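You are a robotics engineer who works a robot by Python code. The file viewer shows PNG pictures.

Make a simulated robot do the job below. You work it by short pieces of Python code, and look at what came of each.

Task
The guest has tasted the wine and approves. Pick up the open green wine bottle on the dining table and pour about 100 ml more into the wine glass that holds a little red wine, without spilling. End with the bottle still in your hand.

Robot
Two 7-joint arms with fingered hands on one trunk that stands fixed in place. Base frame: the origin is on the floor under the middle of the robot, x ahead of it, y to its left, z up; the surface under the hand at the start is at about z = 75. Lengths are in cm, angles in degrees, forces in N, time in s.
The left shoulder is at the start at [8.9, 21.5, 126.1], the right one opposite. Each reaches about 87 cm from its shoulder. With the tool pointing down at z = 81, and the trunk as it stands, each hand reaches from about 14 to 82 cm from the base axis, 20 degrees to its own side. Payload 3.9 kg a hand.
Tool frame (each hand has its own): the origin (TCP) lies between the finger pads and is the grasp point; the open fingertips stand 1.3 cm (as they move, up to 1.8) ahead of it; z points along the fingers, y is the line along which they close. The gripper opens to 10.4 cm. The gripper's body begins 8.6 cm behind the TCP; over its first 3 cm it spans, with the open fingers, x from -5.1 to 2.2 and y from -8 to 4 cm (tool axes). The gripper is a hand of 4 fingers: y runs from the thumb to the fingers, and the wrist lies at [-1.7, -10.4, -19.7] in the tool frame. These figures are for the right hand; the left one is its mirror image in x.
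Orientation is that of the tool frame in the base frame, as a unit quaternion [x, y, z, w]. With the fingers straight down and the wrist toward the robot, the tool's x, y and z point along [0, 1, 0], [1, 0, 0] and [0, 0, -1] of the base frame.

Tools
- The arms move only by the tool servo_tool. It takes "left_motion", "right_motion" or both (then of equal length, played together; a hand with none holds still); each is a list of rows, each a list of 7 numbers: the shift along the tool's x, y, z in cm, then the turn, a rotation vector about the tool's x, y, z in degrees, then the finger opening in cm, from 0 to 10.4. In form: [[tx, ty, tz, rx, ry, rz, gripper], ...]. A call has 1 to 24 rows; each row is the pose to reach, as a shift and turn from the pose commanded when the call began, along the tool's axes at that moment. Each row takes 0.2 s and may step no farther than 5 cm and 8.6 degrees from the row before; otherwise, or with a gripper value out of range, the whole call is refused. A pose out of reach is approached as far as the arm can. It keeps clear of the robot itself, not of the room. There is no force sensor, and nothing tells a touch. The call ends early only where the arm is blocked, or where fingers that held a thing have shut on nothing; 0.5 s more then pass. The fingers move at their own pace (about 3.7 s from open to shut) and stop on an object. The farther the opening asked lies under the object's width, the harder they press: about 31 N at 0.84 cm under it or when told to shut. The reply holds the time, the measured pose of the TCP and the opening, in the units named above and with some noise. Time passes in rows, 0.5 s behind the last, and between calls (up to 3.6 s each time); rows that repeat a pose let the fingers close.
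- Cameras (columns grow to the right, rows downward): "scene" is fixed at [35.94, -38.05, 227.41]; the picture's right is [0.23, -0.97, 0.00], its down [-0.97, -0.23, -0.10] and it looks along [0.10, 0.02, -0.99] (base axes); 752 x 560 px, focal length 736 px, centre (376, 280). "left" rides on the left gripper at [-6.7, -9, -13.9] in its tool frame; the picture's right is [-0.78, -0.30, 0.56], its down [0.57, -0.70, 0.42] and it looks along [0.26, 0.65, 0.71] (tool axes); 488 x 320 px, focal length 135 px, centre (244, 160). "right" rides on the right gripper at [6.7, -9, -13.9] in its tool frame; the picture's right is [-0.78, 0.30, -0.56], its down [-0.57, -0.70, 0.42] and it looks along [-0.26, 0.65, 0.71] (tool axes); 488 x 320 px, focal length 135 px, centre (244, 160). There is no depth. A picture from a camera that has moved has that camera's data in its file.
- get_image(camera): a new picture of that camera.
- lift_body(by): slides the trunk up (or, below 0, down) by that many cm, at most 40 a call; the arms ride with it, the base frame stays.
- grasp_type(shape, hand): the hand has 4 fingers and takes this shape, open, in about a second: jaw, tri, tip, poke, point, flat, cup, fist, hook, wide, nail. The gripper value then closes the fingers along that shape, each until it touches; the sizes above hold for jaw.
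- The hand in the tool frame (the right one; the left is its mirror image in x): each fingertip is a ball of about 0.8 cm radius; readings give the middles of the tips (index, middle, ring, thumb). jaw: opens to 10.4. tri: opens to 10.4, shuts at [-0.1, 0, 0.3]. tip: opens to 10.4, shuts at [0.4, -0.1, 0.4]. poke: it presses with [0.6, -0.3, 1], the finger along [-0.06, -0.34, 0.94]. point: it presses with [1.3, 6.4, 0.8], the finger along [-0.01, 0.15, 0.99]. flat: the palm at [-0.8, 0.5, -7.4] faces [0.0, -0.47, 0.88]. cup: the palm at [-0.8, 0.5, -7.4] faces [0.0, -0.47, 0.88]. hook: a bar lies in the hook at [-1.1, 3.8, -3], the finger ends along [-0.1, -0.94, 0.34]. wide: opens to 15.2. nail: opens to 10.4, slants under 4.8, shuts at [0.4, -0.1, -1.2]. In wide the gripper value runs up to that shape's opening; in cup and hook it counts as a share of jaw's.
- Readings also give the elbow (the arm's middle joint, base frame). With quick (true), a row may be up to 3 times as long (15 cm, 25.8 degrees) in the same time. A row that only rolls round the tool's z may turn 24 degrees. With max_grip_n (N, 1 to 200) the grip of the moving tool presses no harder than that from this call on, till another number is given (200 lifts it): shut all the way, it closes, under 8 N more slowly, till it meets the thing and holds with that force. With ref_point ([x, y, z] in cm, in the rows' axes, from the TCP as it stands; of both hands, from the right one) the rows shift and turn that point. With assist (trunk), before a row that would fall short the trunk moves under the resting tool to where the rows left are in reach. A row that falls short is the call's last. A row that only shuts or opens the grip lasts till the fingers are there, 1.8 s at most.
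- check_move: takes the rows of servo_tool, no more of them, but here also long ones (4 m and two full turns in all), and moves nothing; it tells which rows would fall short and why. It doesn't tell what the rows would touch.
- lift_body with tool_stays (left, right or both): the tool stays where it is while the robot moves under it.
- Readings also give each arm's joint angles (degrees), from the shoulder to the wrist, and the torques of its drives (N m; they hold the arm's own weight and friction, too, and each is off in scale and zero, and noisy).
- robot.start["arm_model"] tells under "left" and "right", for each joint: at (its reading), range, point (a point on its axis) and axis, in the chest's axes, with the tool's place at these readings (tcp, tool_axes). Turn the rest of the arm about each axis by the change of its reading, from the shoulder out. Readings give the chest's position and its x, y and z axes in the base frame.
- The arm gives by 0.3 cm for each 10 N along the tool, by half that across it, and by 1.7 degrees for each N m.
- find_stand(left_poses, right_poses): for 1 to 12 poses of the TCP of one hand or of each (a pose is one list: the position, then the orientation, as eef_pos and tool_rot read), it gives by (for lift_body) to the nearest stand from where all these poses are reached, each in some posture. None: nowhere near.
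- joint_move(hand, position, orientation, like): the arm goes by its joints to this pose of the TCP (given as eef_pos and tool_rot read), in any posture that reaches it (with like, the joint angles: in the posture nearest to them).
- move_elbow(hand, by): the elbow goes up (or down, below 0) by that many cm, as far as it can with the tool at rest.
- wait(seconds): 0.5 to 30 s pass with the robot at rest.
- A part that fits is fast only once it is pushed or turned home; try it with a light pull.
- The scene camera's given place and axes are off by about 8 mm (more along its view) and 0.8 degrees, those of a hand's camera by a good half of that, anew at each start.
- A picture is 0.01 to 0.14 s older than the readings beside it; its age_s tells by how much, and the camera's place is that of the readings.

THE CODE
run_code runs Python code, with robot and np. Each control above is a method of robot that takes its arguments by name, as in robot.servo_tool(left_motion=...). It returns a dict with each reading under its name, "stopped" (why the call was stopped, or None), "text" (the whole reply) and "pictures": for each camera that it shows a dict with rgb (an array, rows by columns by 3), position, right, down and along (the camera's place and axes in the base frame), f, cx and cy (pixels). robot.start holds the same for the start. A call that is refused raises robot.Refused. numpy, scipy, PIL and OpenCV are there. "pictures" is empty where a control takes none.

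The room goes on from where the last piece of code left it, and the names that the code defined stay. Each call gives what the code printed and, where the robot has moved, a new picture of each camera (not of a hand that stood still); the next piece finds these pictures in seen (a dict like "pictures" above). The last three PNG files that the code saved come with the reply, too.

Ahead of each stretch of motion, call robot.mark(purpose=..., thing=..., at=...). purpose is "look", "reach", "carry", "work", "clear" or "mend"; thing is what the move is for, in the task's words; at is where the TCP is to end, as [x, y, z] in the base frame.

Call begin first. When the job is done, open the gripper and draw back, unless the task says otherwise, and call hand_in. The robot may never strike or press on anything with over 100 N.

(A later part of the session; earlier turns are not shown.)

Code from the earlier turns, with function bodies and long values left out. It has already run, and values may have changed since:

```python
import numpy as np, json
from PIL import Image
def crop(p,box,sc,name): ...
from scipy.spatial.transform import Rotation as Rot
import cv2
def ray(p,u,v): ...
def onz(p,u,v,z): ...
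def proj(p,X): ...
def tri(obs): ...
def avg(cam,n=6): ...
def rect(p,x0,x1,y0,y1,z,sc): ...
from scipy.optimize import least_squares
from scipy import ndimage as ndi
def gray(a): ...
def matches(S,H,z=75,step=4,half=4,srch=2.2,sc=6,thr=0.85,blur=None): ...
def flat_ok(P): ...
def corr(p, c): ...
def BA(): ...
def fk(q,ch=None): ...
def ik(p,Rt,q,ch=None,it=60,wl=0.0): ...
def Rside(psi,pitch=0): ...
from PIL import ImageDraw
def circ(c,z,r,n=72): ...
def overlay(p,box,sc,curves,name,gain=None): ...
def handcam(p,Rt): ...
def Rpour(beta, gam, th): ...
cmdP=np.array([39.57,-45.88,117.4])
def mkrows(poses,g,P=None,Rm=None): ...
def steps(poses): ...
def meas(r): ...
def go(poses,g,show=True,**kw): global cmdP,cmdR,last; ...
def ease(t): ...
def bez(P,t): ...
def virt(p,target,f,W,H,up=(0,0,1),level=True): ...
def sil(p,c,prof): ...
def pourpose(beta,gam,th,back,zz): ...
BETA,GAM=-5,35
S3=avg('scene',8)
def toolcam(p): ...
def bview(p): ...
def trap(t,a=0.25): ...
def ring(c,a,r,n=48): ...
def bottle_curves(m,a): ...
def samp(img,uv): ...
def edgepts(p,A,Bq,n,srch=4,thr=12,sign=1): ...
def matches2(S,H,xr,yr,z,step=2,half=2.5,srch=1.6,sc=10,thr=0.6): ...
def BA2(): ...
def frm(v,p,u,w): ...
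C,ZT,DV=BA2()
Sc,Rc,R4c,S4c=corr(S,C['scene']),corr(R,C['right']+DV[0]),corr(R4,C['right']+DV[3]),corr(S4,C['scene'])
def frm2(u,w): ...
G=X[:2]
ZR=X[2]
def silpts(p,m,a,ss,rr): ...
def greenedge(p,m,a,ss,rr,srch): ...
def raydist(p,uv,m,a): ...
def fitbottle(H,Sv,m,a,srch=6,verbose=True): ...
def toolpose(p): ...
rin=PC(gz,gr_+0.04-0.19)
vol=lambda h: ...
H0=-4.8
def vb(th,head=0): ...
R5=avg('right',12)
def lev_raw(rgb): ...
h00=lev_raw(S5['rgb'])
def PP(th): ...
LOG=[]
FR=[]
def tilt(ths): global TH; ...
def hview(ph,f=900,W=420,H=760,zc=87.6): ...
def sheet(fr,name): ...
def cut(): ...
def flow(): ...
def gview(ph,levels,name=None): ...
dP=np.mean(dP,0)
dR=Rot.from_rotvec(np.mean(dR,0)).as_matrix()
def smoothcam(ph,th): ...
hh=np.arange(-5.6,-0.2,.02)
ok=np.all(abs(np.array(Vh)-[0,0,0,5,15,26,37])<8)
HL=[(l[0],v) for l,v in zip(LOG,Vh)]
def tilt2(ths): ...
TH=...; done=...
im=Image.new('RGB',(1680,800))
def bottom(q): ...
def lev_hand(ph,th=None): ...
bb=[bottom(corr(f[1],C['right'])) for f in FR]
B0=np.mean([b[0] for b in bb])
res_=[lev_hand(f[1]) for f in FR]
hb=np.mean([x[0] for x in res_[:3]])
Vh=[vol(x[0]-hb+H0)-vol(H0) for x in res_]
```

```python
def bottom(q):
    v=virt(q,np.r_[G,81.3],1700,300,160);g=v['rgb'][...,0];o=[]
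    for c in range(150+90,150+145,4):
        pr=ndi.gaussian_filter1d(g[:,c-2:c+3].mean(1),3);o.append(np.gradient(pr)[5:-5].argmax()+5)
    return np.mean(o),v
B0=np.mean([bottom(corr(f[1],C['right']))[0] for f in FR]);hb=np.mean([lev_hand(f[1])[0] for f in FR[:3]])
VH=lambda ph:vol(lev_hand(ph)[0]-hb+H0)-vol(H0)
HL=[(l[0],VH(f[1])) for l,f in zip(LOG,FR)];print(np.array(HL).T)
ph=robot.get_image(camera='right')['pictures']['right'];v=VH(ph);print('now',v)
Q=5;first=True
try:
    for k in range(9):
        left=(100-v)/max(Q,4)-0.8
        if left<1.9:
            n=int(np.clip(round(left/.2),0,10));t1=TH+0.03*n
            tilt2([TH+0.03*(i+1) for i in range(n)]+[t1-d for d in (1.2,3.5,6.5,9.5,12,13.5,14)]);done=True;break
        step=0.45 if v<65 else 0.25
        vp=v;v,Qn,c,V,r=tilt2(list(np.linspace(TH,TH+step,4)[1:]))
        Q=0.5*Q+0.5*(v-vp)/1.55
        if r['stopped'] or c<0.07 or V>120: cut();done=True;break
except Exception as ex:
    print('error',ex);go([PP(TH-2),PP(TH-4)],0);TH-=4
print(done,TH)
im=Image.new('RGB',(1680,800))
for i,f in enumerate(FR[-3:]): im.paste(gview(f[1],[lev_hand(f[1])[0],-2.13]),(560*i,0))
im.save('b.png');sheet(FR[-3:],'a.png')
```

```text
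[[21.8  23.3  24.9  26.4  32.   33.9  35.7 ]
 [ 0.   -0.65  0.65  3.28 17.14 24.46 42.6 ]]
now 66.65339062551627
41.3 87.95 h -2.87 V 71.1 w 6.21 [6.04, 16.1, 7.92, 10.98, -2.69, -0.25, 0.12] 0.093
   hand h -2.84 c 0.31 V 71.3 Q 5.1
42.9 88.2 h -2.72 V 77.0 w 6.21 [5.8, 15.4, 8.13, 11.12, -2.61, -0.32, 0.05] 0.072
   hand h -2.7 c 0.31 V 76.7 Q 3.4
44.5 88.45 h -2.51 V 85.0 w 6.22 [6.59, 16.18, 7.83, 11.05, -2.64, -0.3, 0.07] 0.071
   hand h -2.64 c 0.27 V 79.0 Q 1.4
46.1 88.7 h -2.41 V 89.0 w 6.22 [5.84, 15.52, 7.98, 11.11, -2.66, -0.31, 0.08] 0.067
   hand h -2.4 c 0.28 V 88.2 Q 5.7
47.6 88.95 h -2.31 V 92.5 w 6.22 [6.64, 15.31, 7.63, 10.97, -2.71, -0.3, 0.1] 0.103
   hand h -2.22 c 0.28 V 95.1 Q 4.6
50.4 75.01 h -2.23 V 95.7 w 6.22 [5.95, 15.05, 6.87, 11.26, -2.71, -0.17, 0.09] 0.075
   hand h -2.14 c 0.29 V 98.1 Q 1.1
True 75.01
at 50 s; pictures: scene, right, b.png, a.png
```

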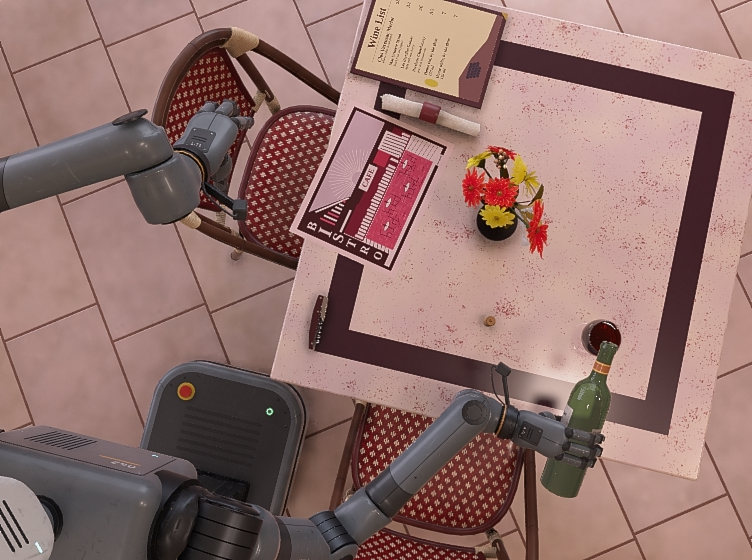

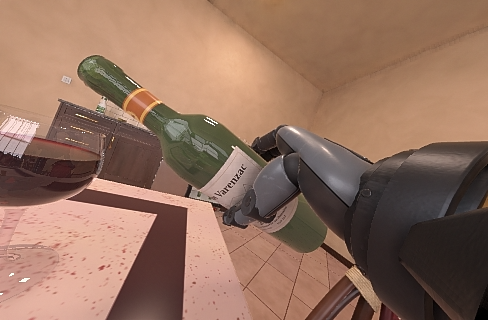

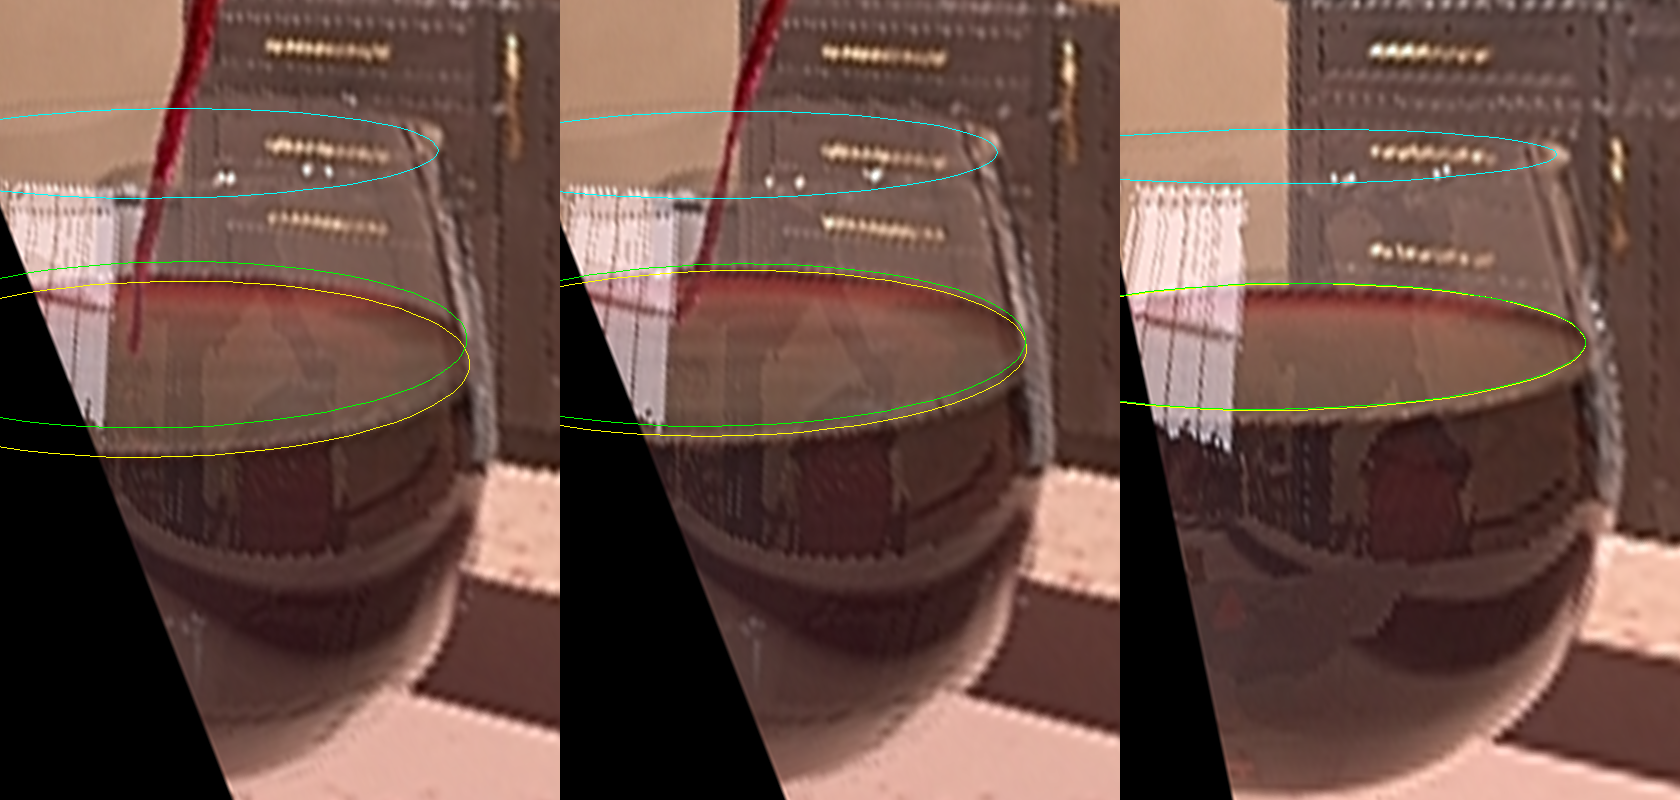

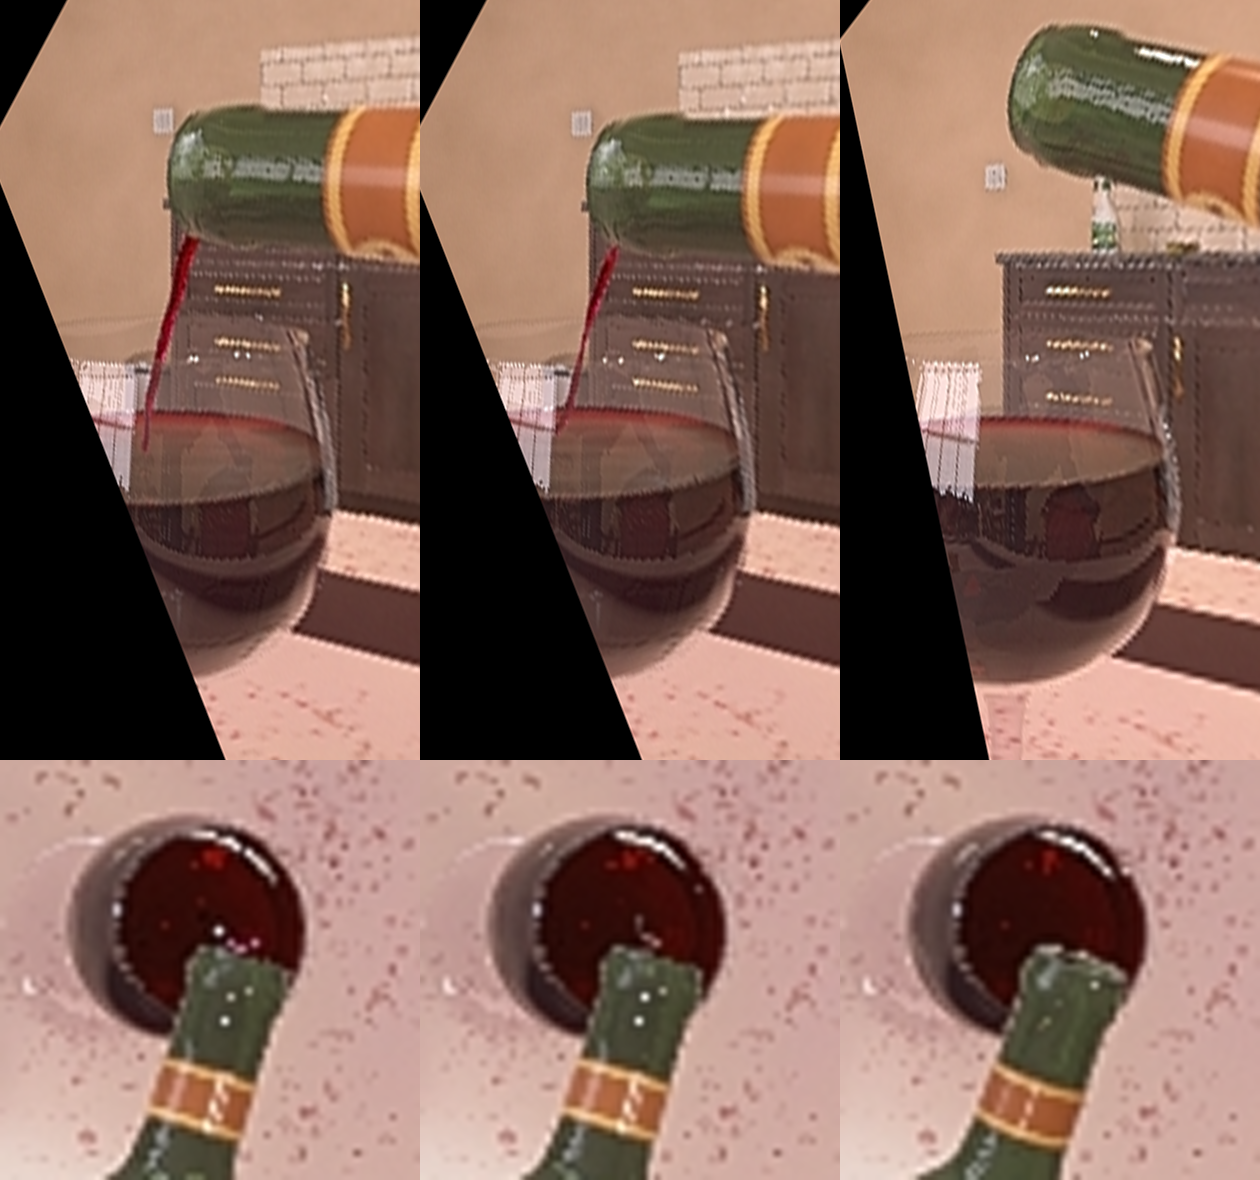

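```python
R6=avg('right',4);S6=avg('scene',4);vf=VH(R6);print('settled',vf,vol(lev_raw(S6['rgb']))-vol(h00))
if 90<vf<112:
    p0=cmdP.copy();p1=np.array([31.5,-76.5,95.]);N=15
    robot.mark(purpose="carry",thing="the open green wine bottle, upright and clear of the glass",at=[float(v) for v in p1])
    path=[(p0+(p1-p0)*ease(i/N),Rpour(BETA,GAM,TH+(1.5-TH)*ease(i/N))) for i in range(1,N+1)]
    print(steps(path).max(0),min((p+r_@np.array([-11.9,-.5,-1]))[2]-3.7*np.sqrt(1-r_[2,0]**2) for p,r_ in path))
    r=go(path,0)
    S7=avg('scene',8);print('scene gauge',vol(lev_raw(S7['rgb']))-vol(h00))
    box=(slice(290,440),slice(530,670))
    Image.fromarray(cv2.resize(np.hstack([S3['rgb'][box],S7['rgb'][box]]).astype(np.uint8),None,fx=6,fy=6,interpolation=cv2.INTER_CUBIC)).save('a.png')
    Image.fromarray(cv2.resize(np.hstack([R5['rgb'][40:,:250],R6['rgb'][40:,:250]]).astype(np.uint8),None,fx=3,fy=3,interpolation=cv2.INTER_CUBIC)).save('b.png')
```

```text
settled 98.06119272079079 95.42601431824322
[0.74 7.34] 79.89294667118045
stopped None t 53.9 pos [ 31.41 -76.6   95.18] err [-0.09 -0.1   0.18] rot err [ 0.06 -0.02 -0.2 ] w 6.24
 q [-9.5, 14.0, 41.8, 98.7, 113.9, 57.1, -14.3] tq [6.86, 14.56, 4.33, 13.02, -2.16, -0.72, 0.11] el [4.29, -31.29, 96.07] chest [0.08, -0.33, 123.44] tips [[1.01, 3.32, 0.36], [-1.14, 3.38, 0.37], [-3.36, 3.57, -0.05], [-0.13, -4.51, 0.33]]
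scene gauge 88.322372163786
at 54 s; pictures: scene, right, a.png, b.png
```

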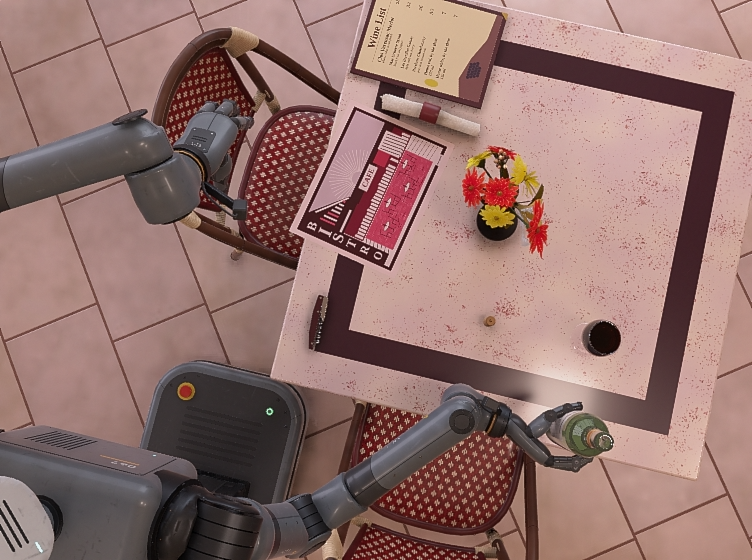

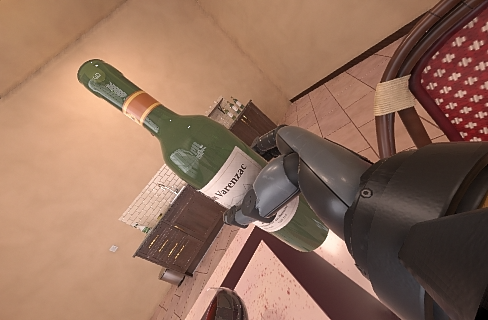

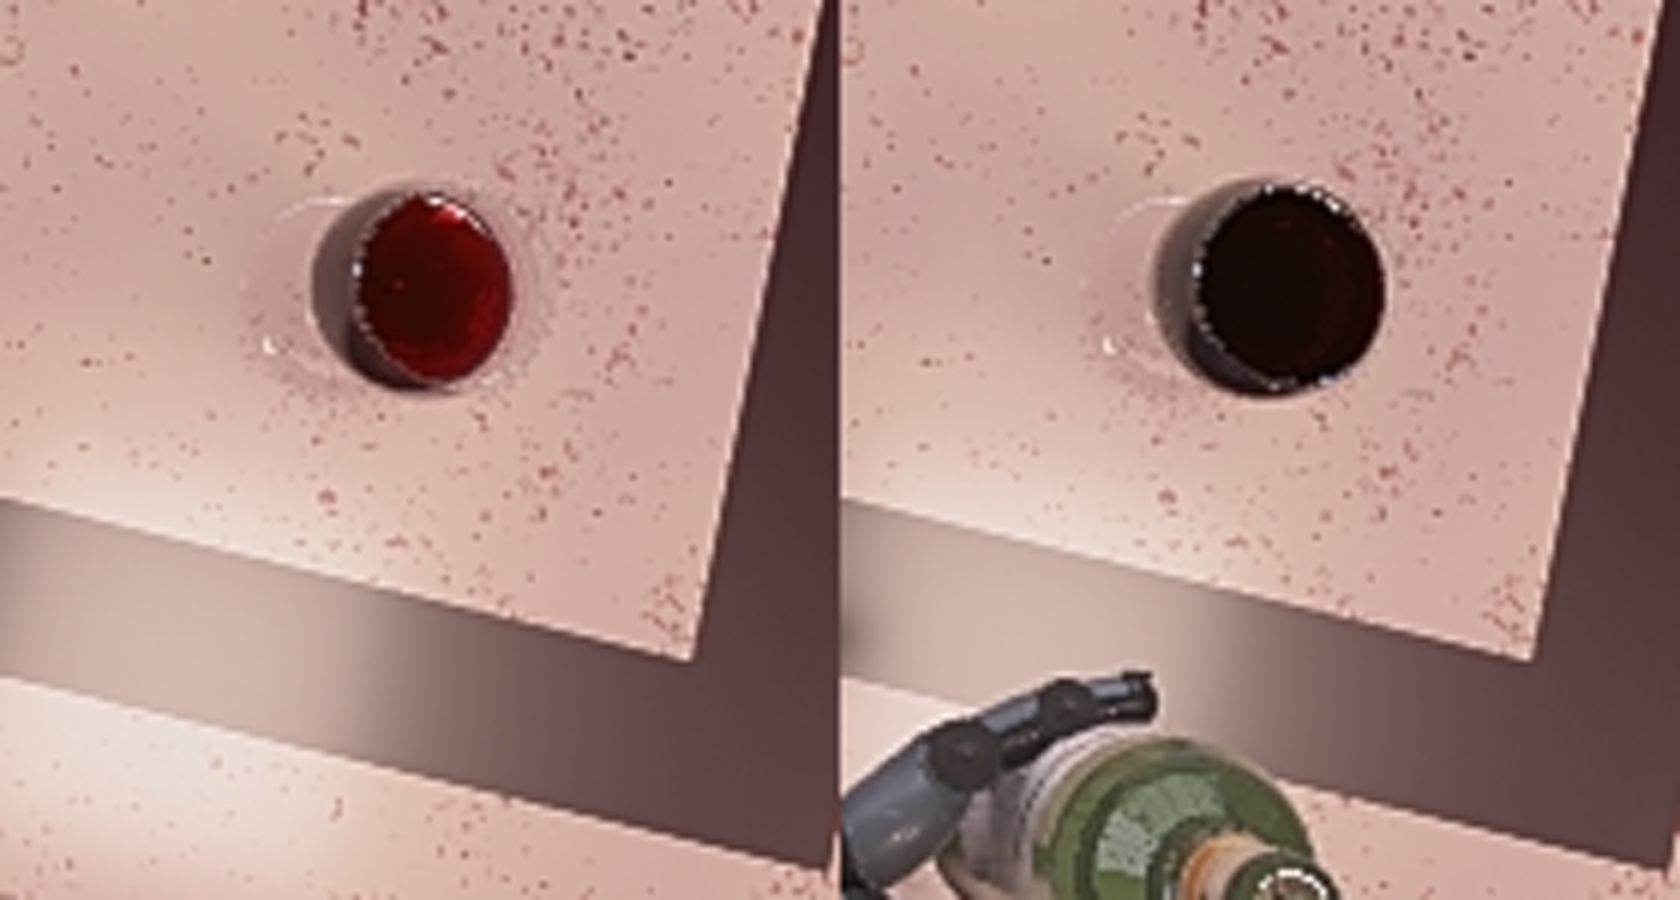

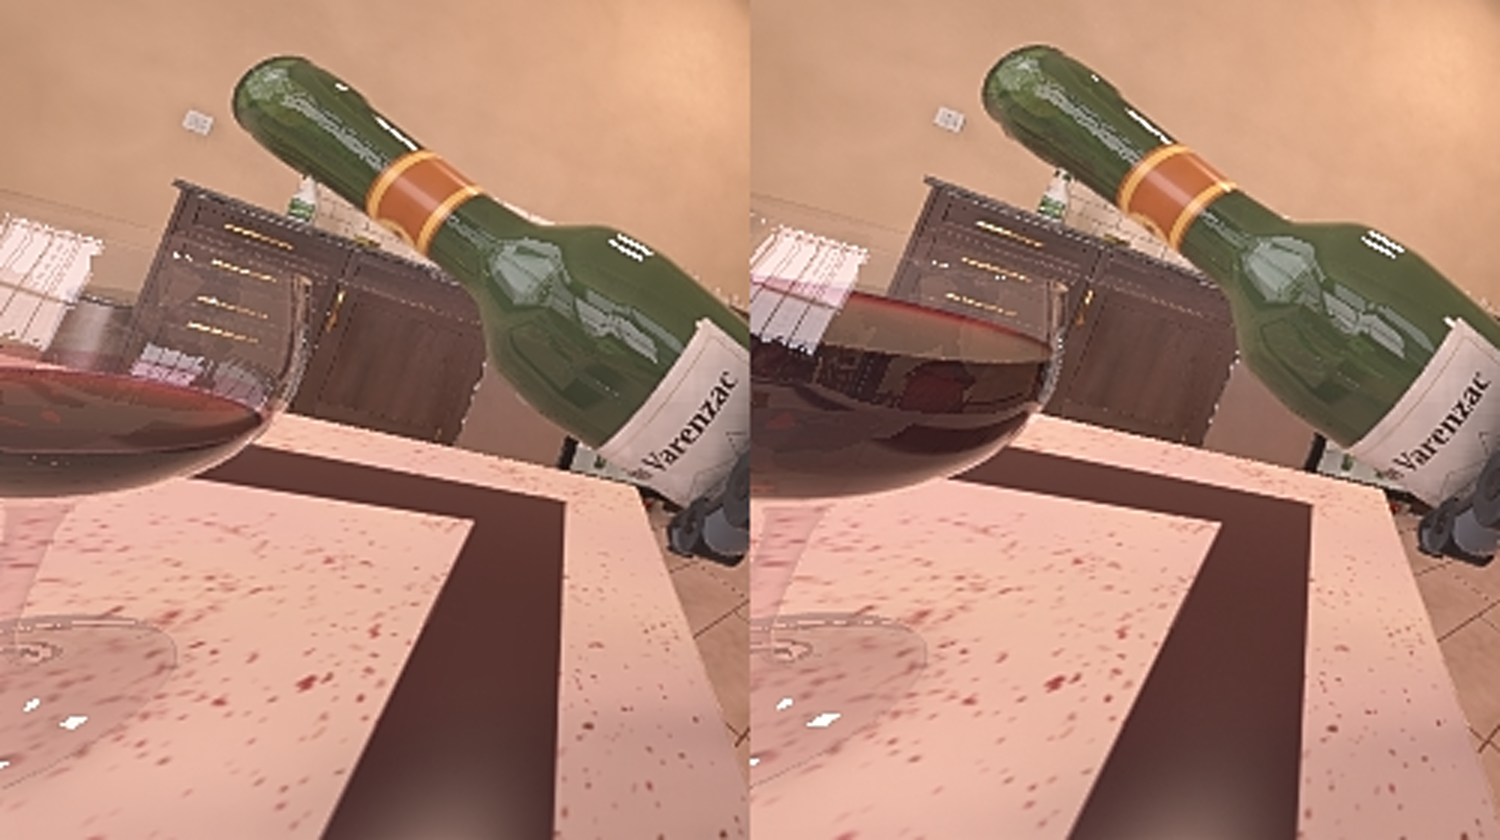

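```python
R7=avg('right',10);S8=avg('scene',8);print(vol(lev_raw(S8['rgb']))-vol(h00))
v=virt(corr(R7,C['right']),np.r_[G-[1,0],86.5],2600,900,700)
overlay(v,(0,0,900,700),1,[circ(G,ZR,3.12),circ(G,ZR-2.13,rin(-2.13)),circ(G,ZR-2.6,rin(-2.6))],'a.png',gain=(110,1.3))
im=Image.new('RGB',(1400,950))
for i,(p,h) in enumerate(((R5,-4.8),(R6,-2.2))):
    v=virt(corr(p,C['right']),np.r_[G-[1.2,0],85],2000,700,950)
    im.paste(overlay(v,(0,0,700,950),1,[circ(G,ZR,3.12),circ(G,ZR+h,rin(h))],None),(700*i,0))
im.save('b.png');print(lev_hand(R5),lev_hand(R6))
```

```text
88.13197539504982
(np.float64(-4.780000000000017), np.float32(0.2404442)) (np.float64(-2.1400000000000734), np.float32(0.28803566))
at 54 s; pictures: a.png, b.png
```

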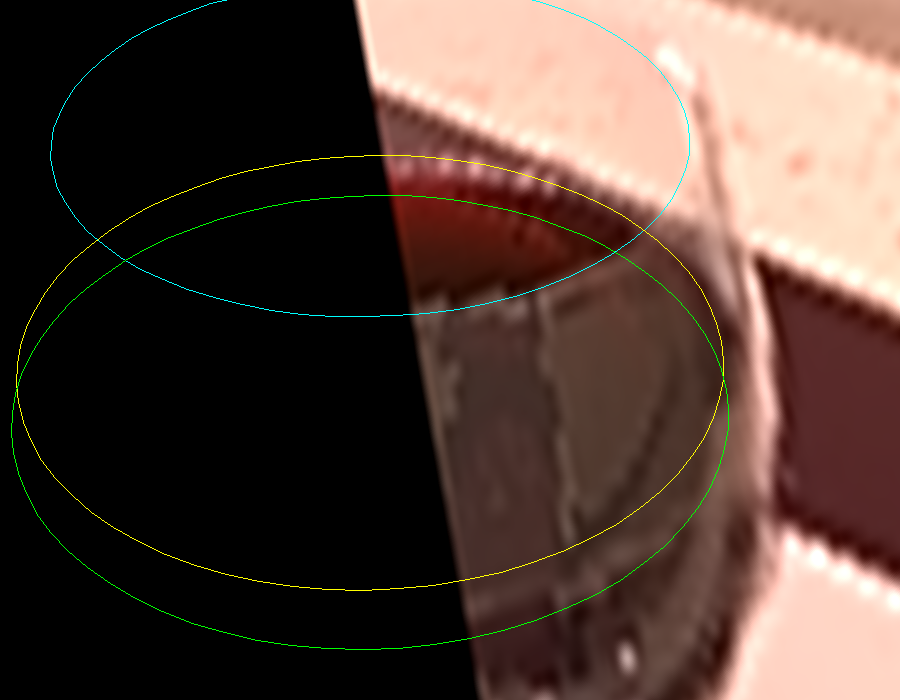

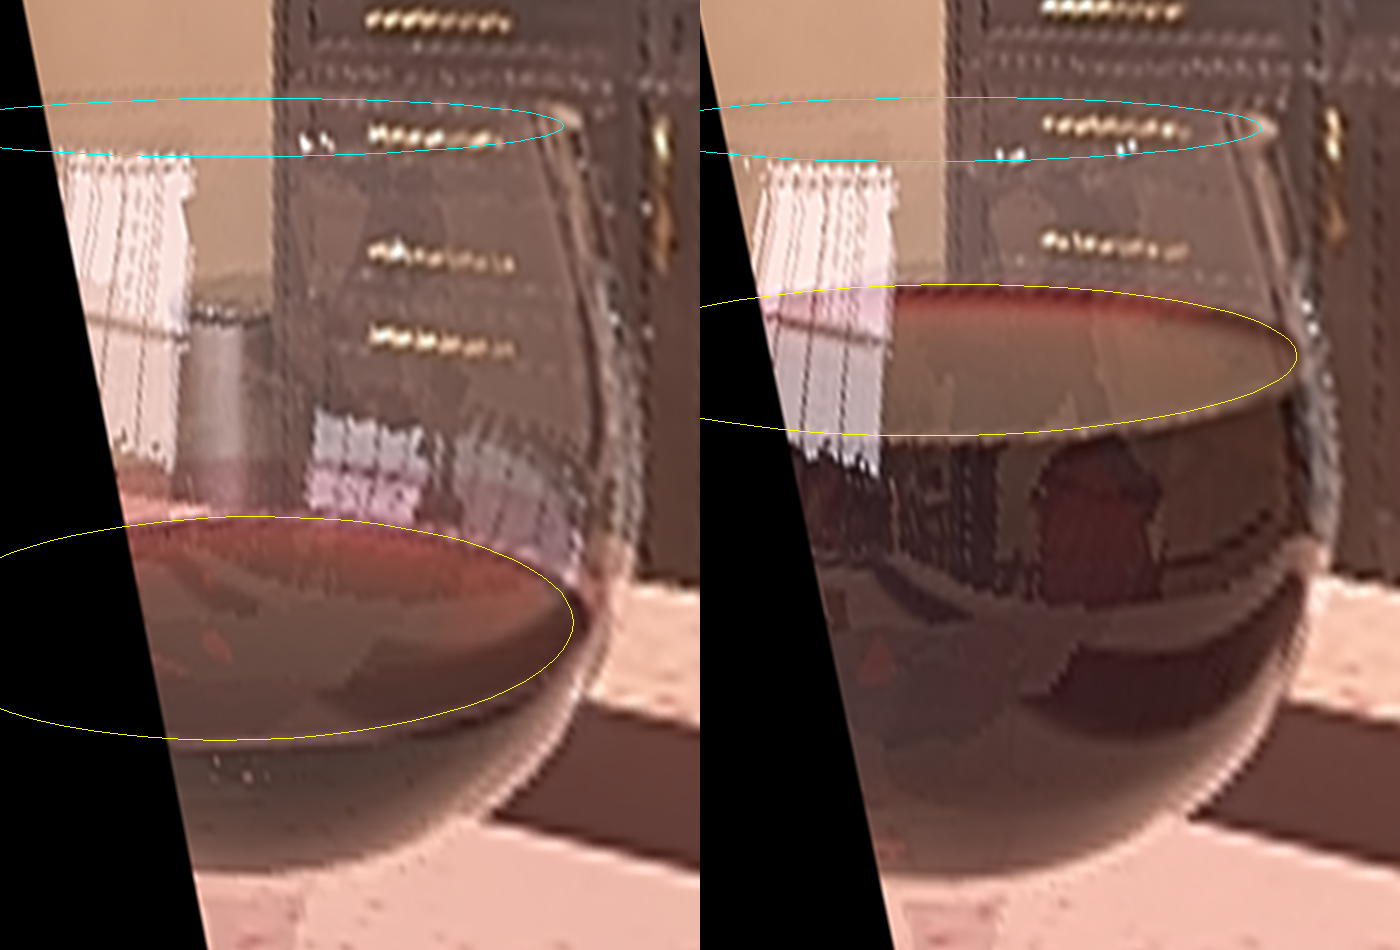

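```python
def refine(p,xr,yr):
    q=corr(p,C['right'])
    M=[m for m in matches2(Sc,q,xr,yr,ZT,half=2,srch=1.2,thr=0.8)]
    o=least_squares(lambda x:np.r_[np.concatenate([(proj(corr(p,C['right']+x),m[0])-m[3])/.25 for m in M]),x/[.12,.12,.12,.2,.2,.2]],np.zeros(6),loss='cauchy',f_scale=2)
    print(len(M),o.x,np.median(abs(o.fun)));return corr(p,C['right']+o.x)
R7c=refine(R7,(30,52),(-104,-76));R6c=refine(R6,(30,50),(-100,-74));R5c=refine(R5,(30,50),(-100,-74))
def profile(q,lo,hi):
    d=G-q['position'][:2];az=np.arctan2(d[1],d[0]);ph_=az-np.radians(np.linspace(0,70,350));h_=np.arange(hi,lo,-.0025)
    X=np.stack([G[0]+np.outer(rin(h_),np.cos(ph_)),G[1]+np.outer(rin(h_),np.sin(ph_)),np.tile((ZR+h_)[:,None],(1,len(ph_)))],-1)
    uv=proj(q,X).astype(np.float32)-.5
    im=Image.fromarray((cv2.remap(np.asarray(q['rgb'],np.float32),uv[...,0],uv[...,1],cv2.INTER_CUBIC)*1.3).clip(0,255).astype(np.uint8));dr=ImageDraw.Draw(im)
    for h in np.arange(hi,lo,-.2): y=(hi-h)/.0025;dr.line([(0,y),(25,y)],fill='cyan');dr.line([(170,y),(180,y)],fill='cyan');dr.text((28,y-5),f'{h:.1f}',fill='cyan')
    return np.asarray(im)[:800]
Image.fromarray(np.hstack([profile(R4c,-5.8,-3.8),profile(R5c,-5.8,-3.8),profile(R6c,-3.2,-1.2),profile(R7c,-3.2,-1.2)])).save('a.png')
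v=virt(R7c,np.r_[G-[1,0],86.5],2600,900,700)
overlay(v,(0,0,900,700),1,[circ(G,ZR,3.12),circ(G,ZR,2.93),circ(G,ZR-2.2,rin(-2.2))],'b.png',gain=(110,1.3))
print([(h,round(vol(h)-vol(-4.8))) for h in(-2.1,-2.2,-2.3,-2.4,-2.5)])
```

```text
18 [-0.04  0.09 -0.15 -0.07  0.06  0.12] 0.18992602612064502
39 [-0.1   0.01 -0.07  0.04  0.09  0.06] 0.2059700627880261
35 [-0.15  0.04 -0.05  0.02  0.03  0.03] 0.2593176209637704
[(-2.1, 101), (-2.2, 97), (-2.3, 94), (-2.4, 90), (-2.5, 86)]
at 54 s; pictures: a.png, b.png
```

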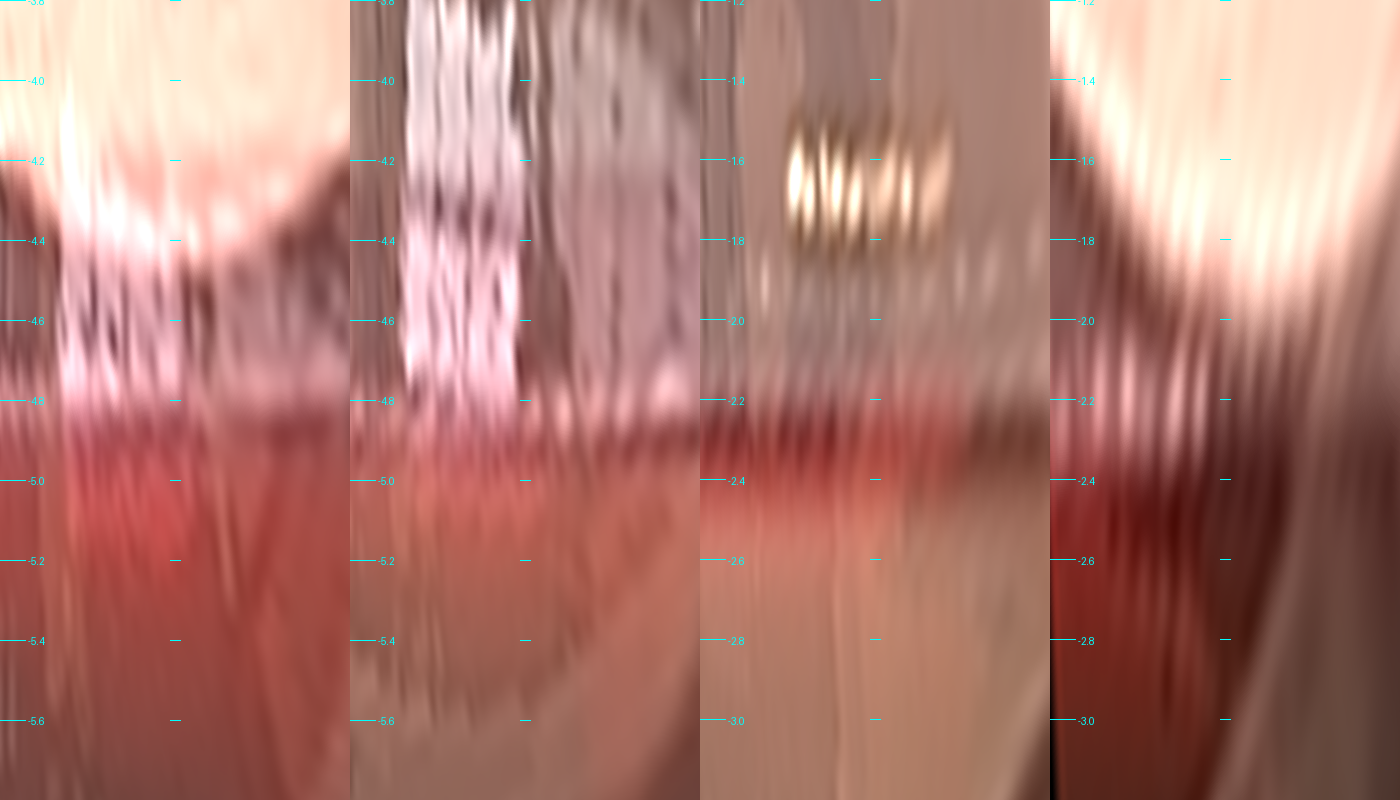

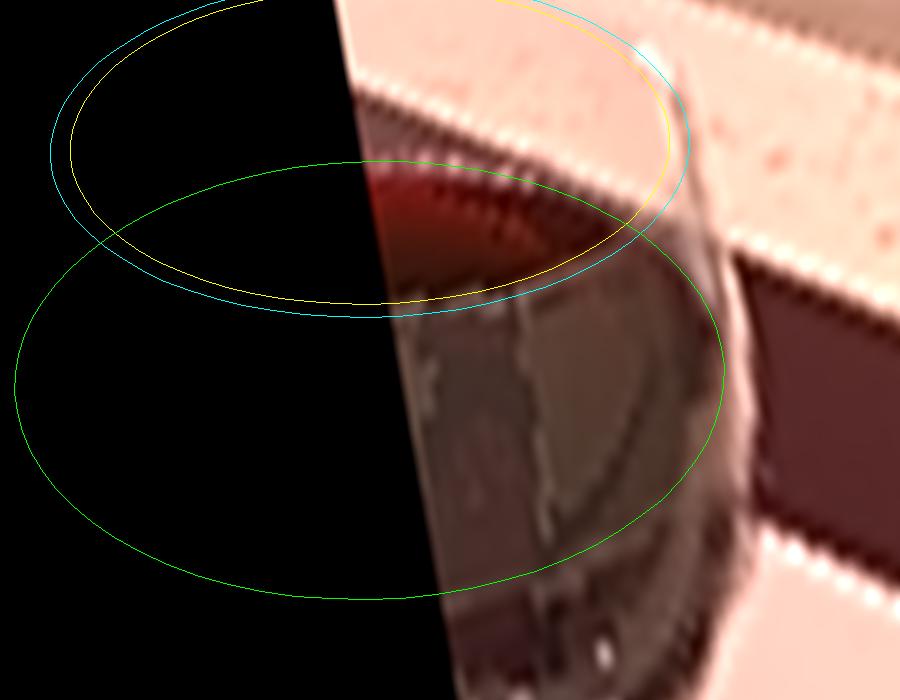

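Request:
hand_in()

```text
Handed in.
```

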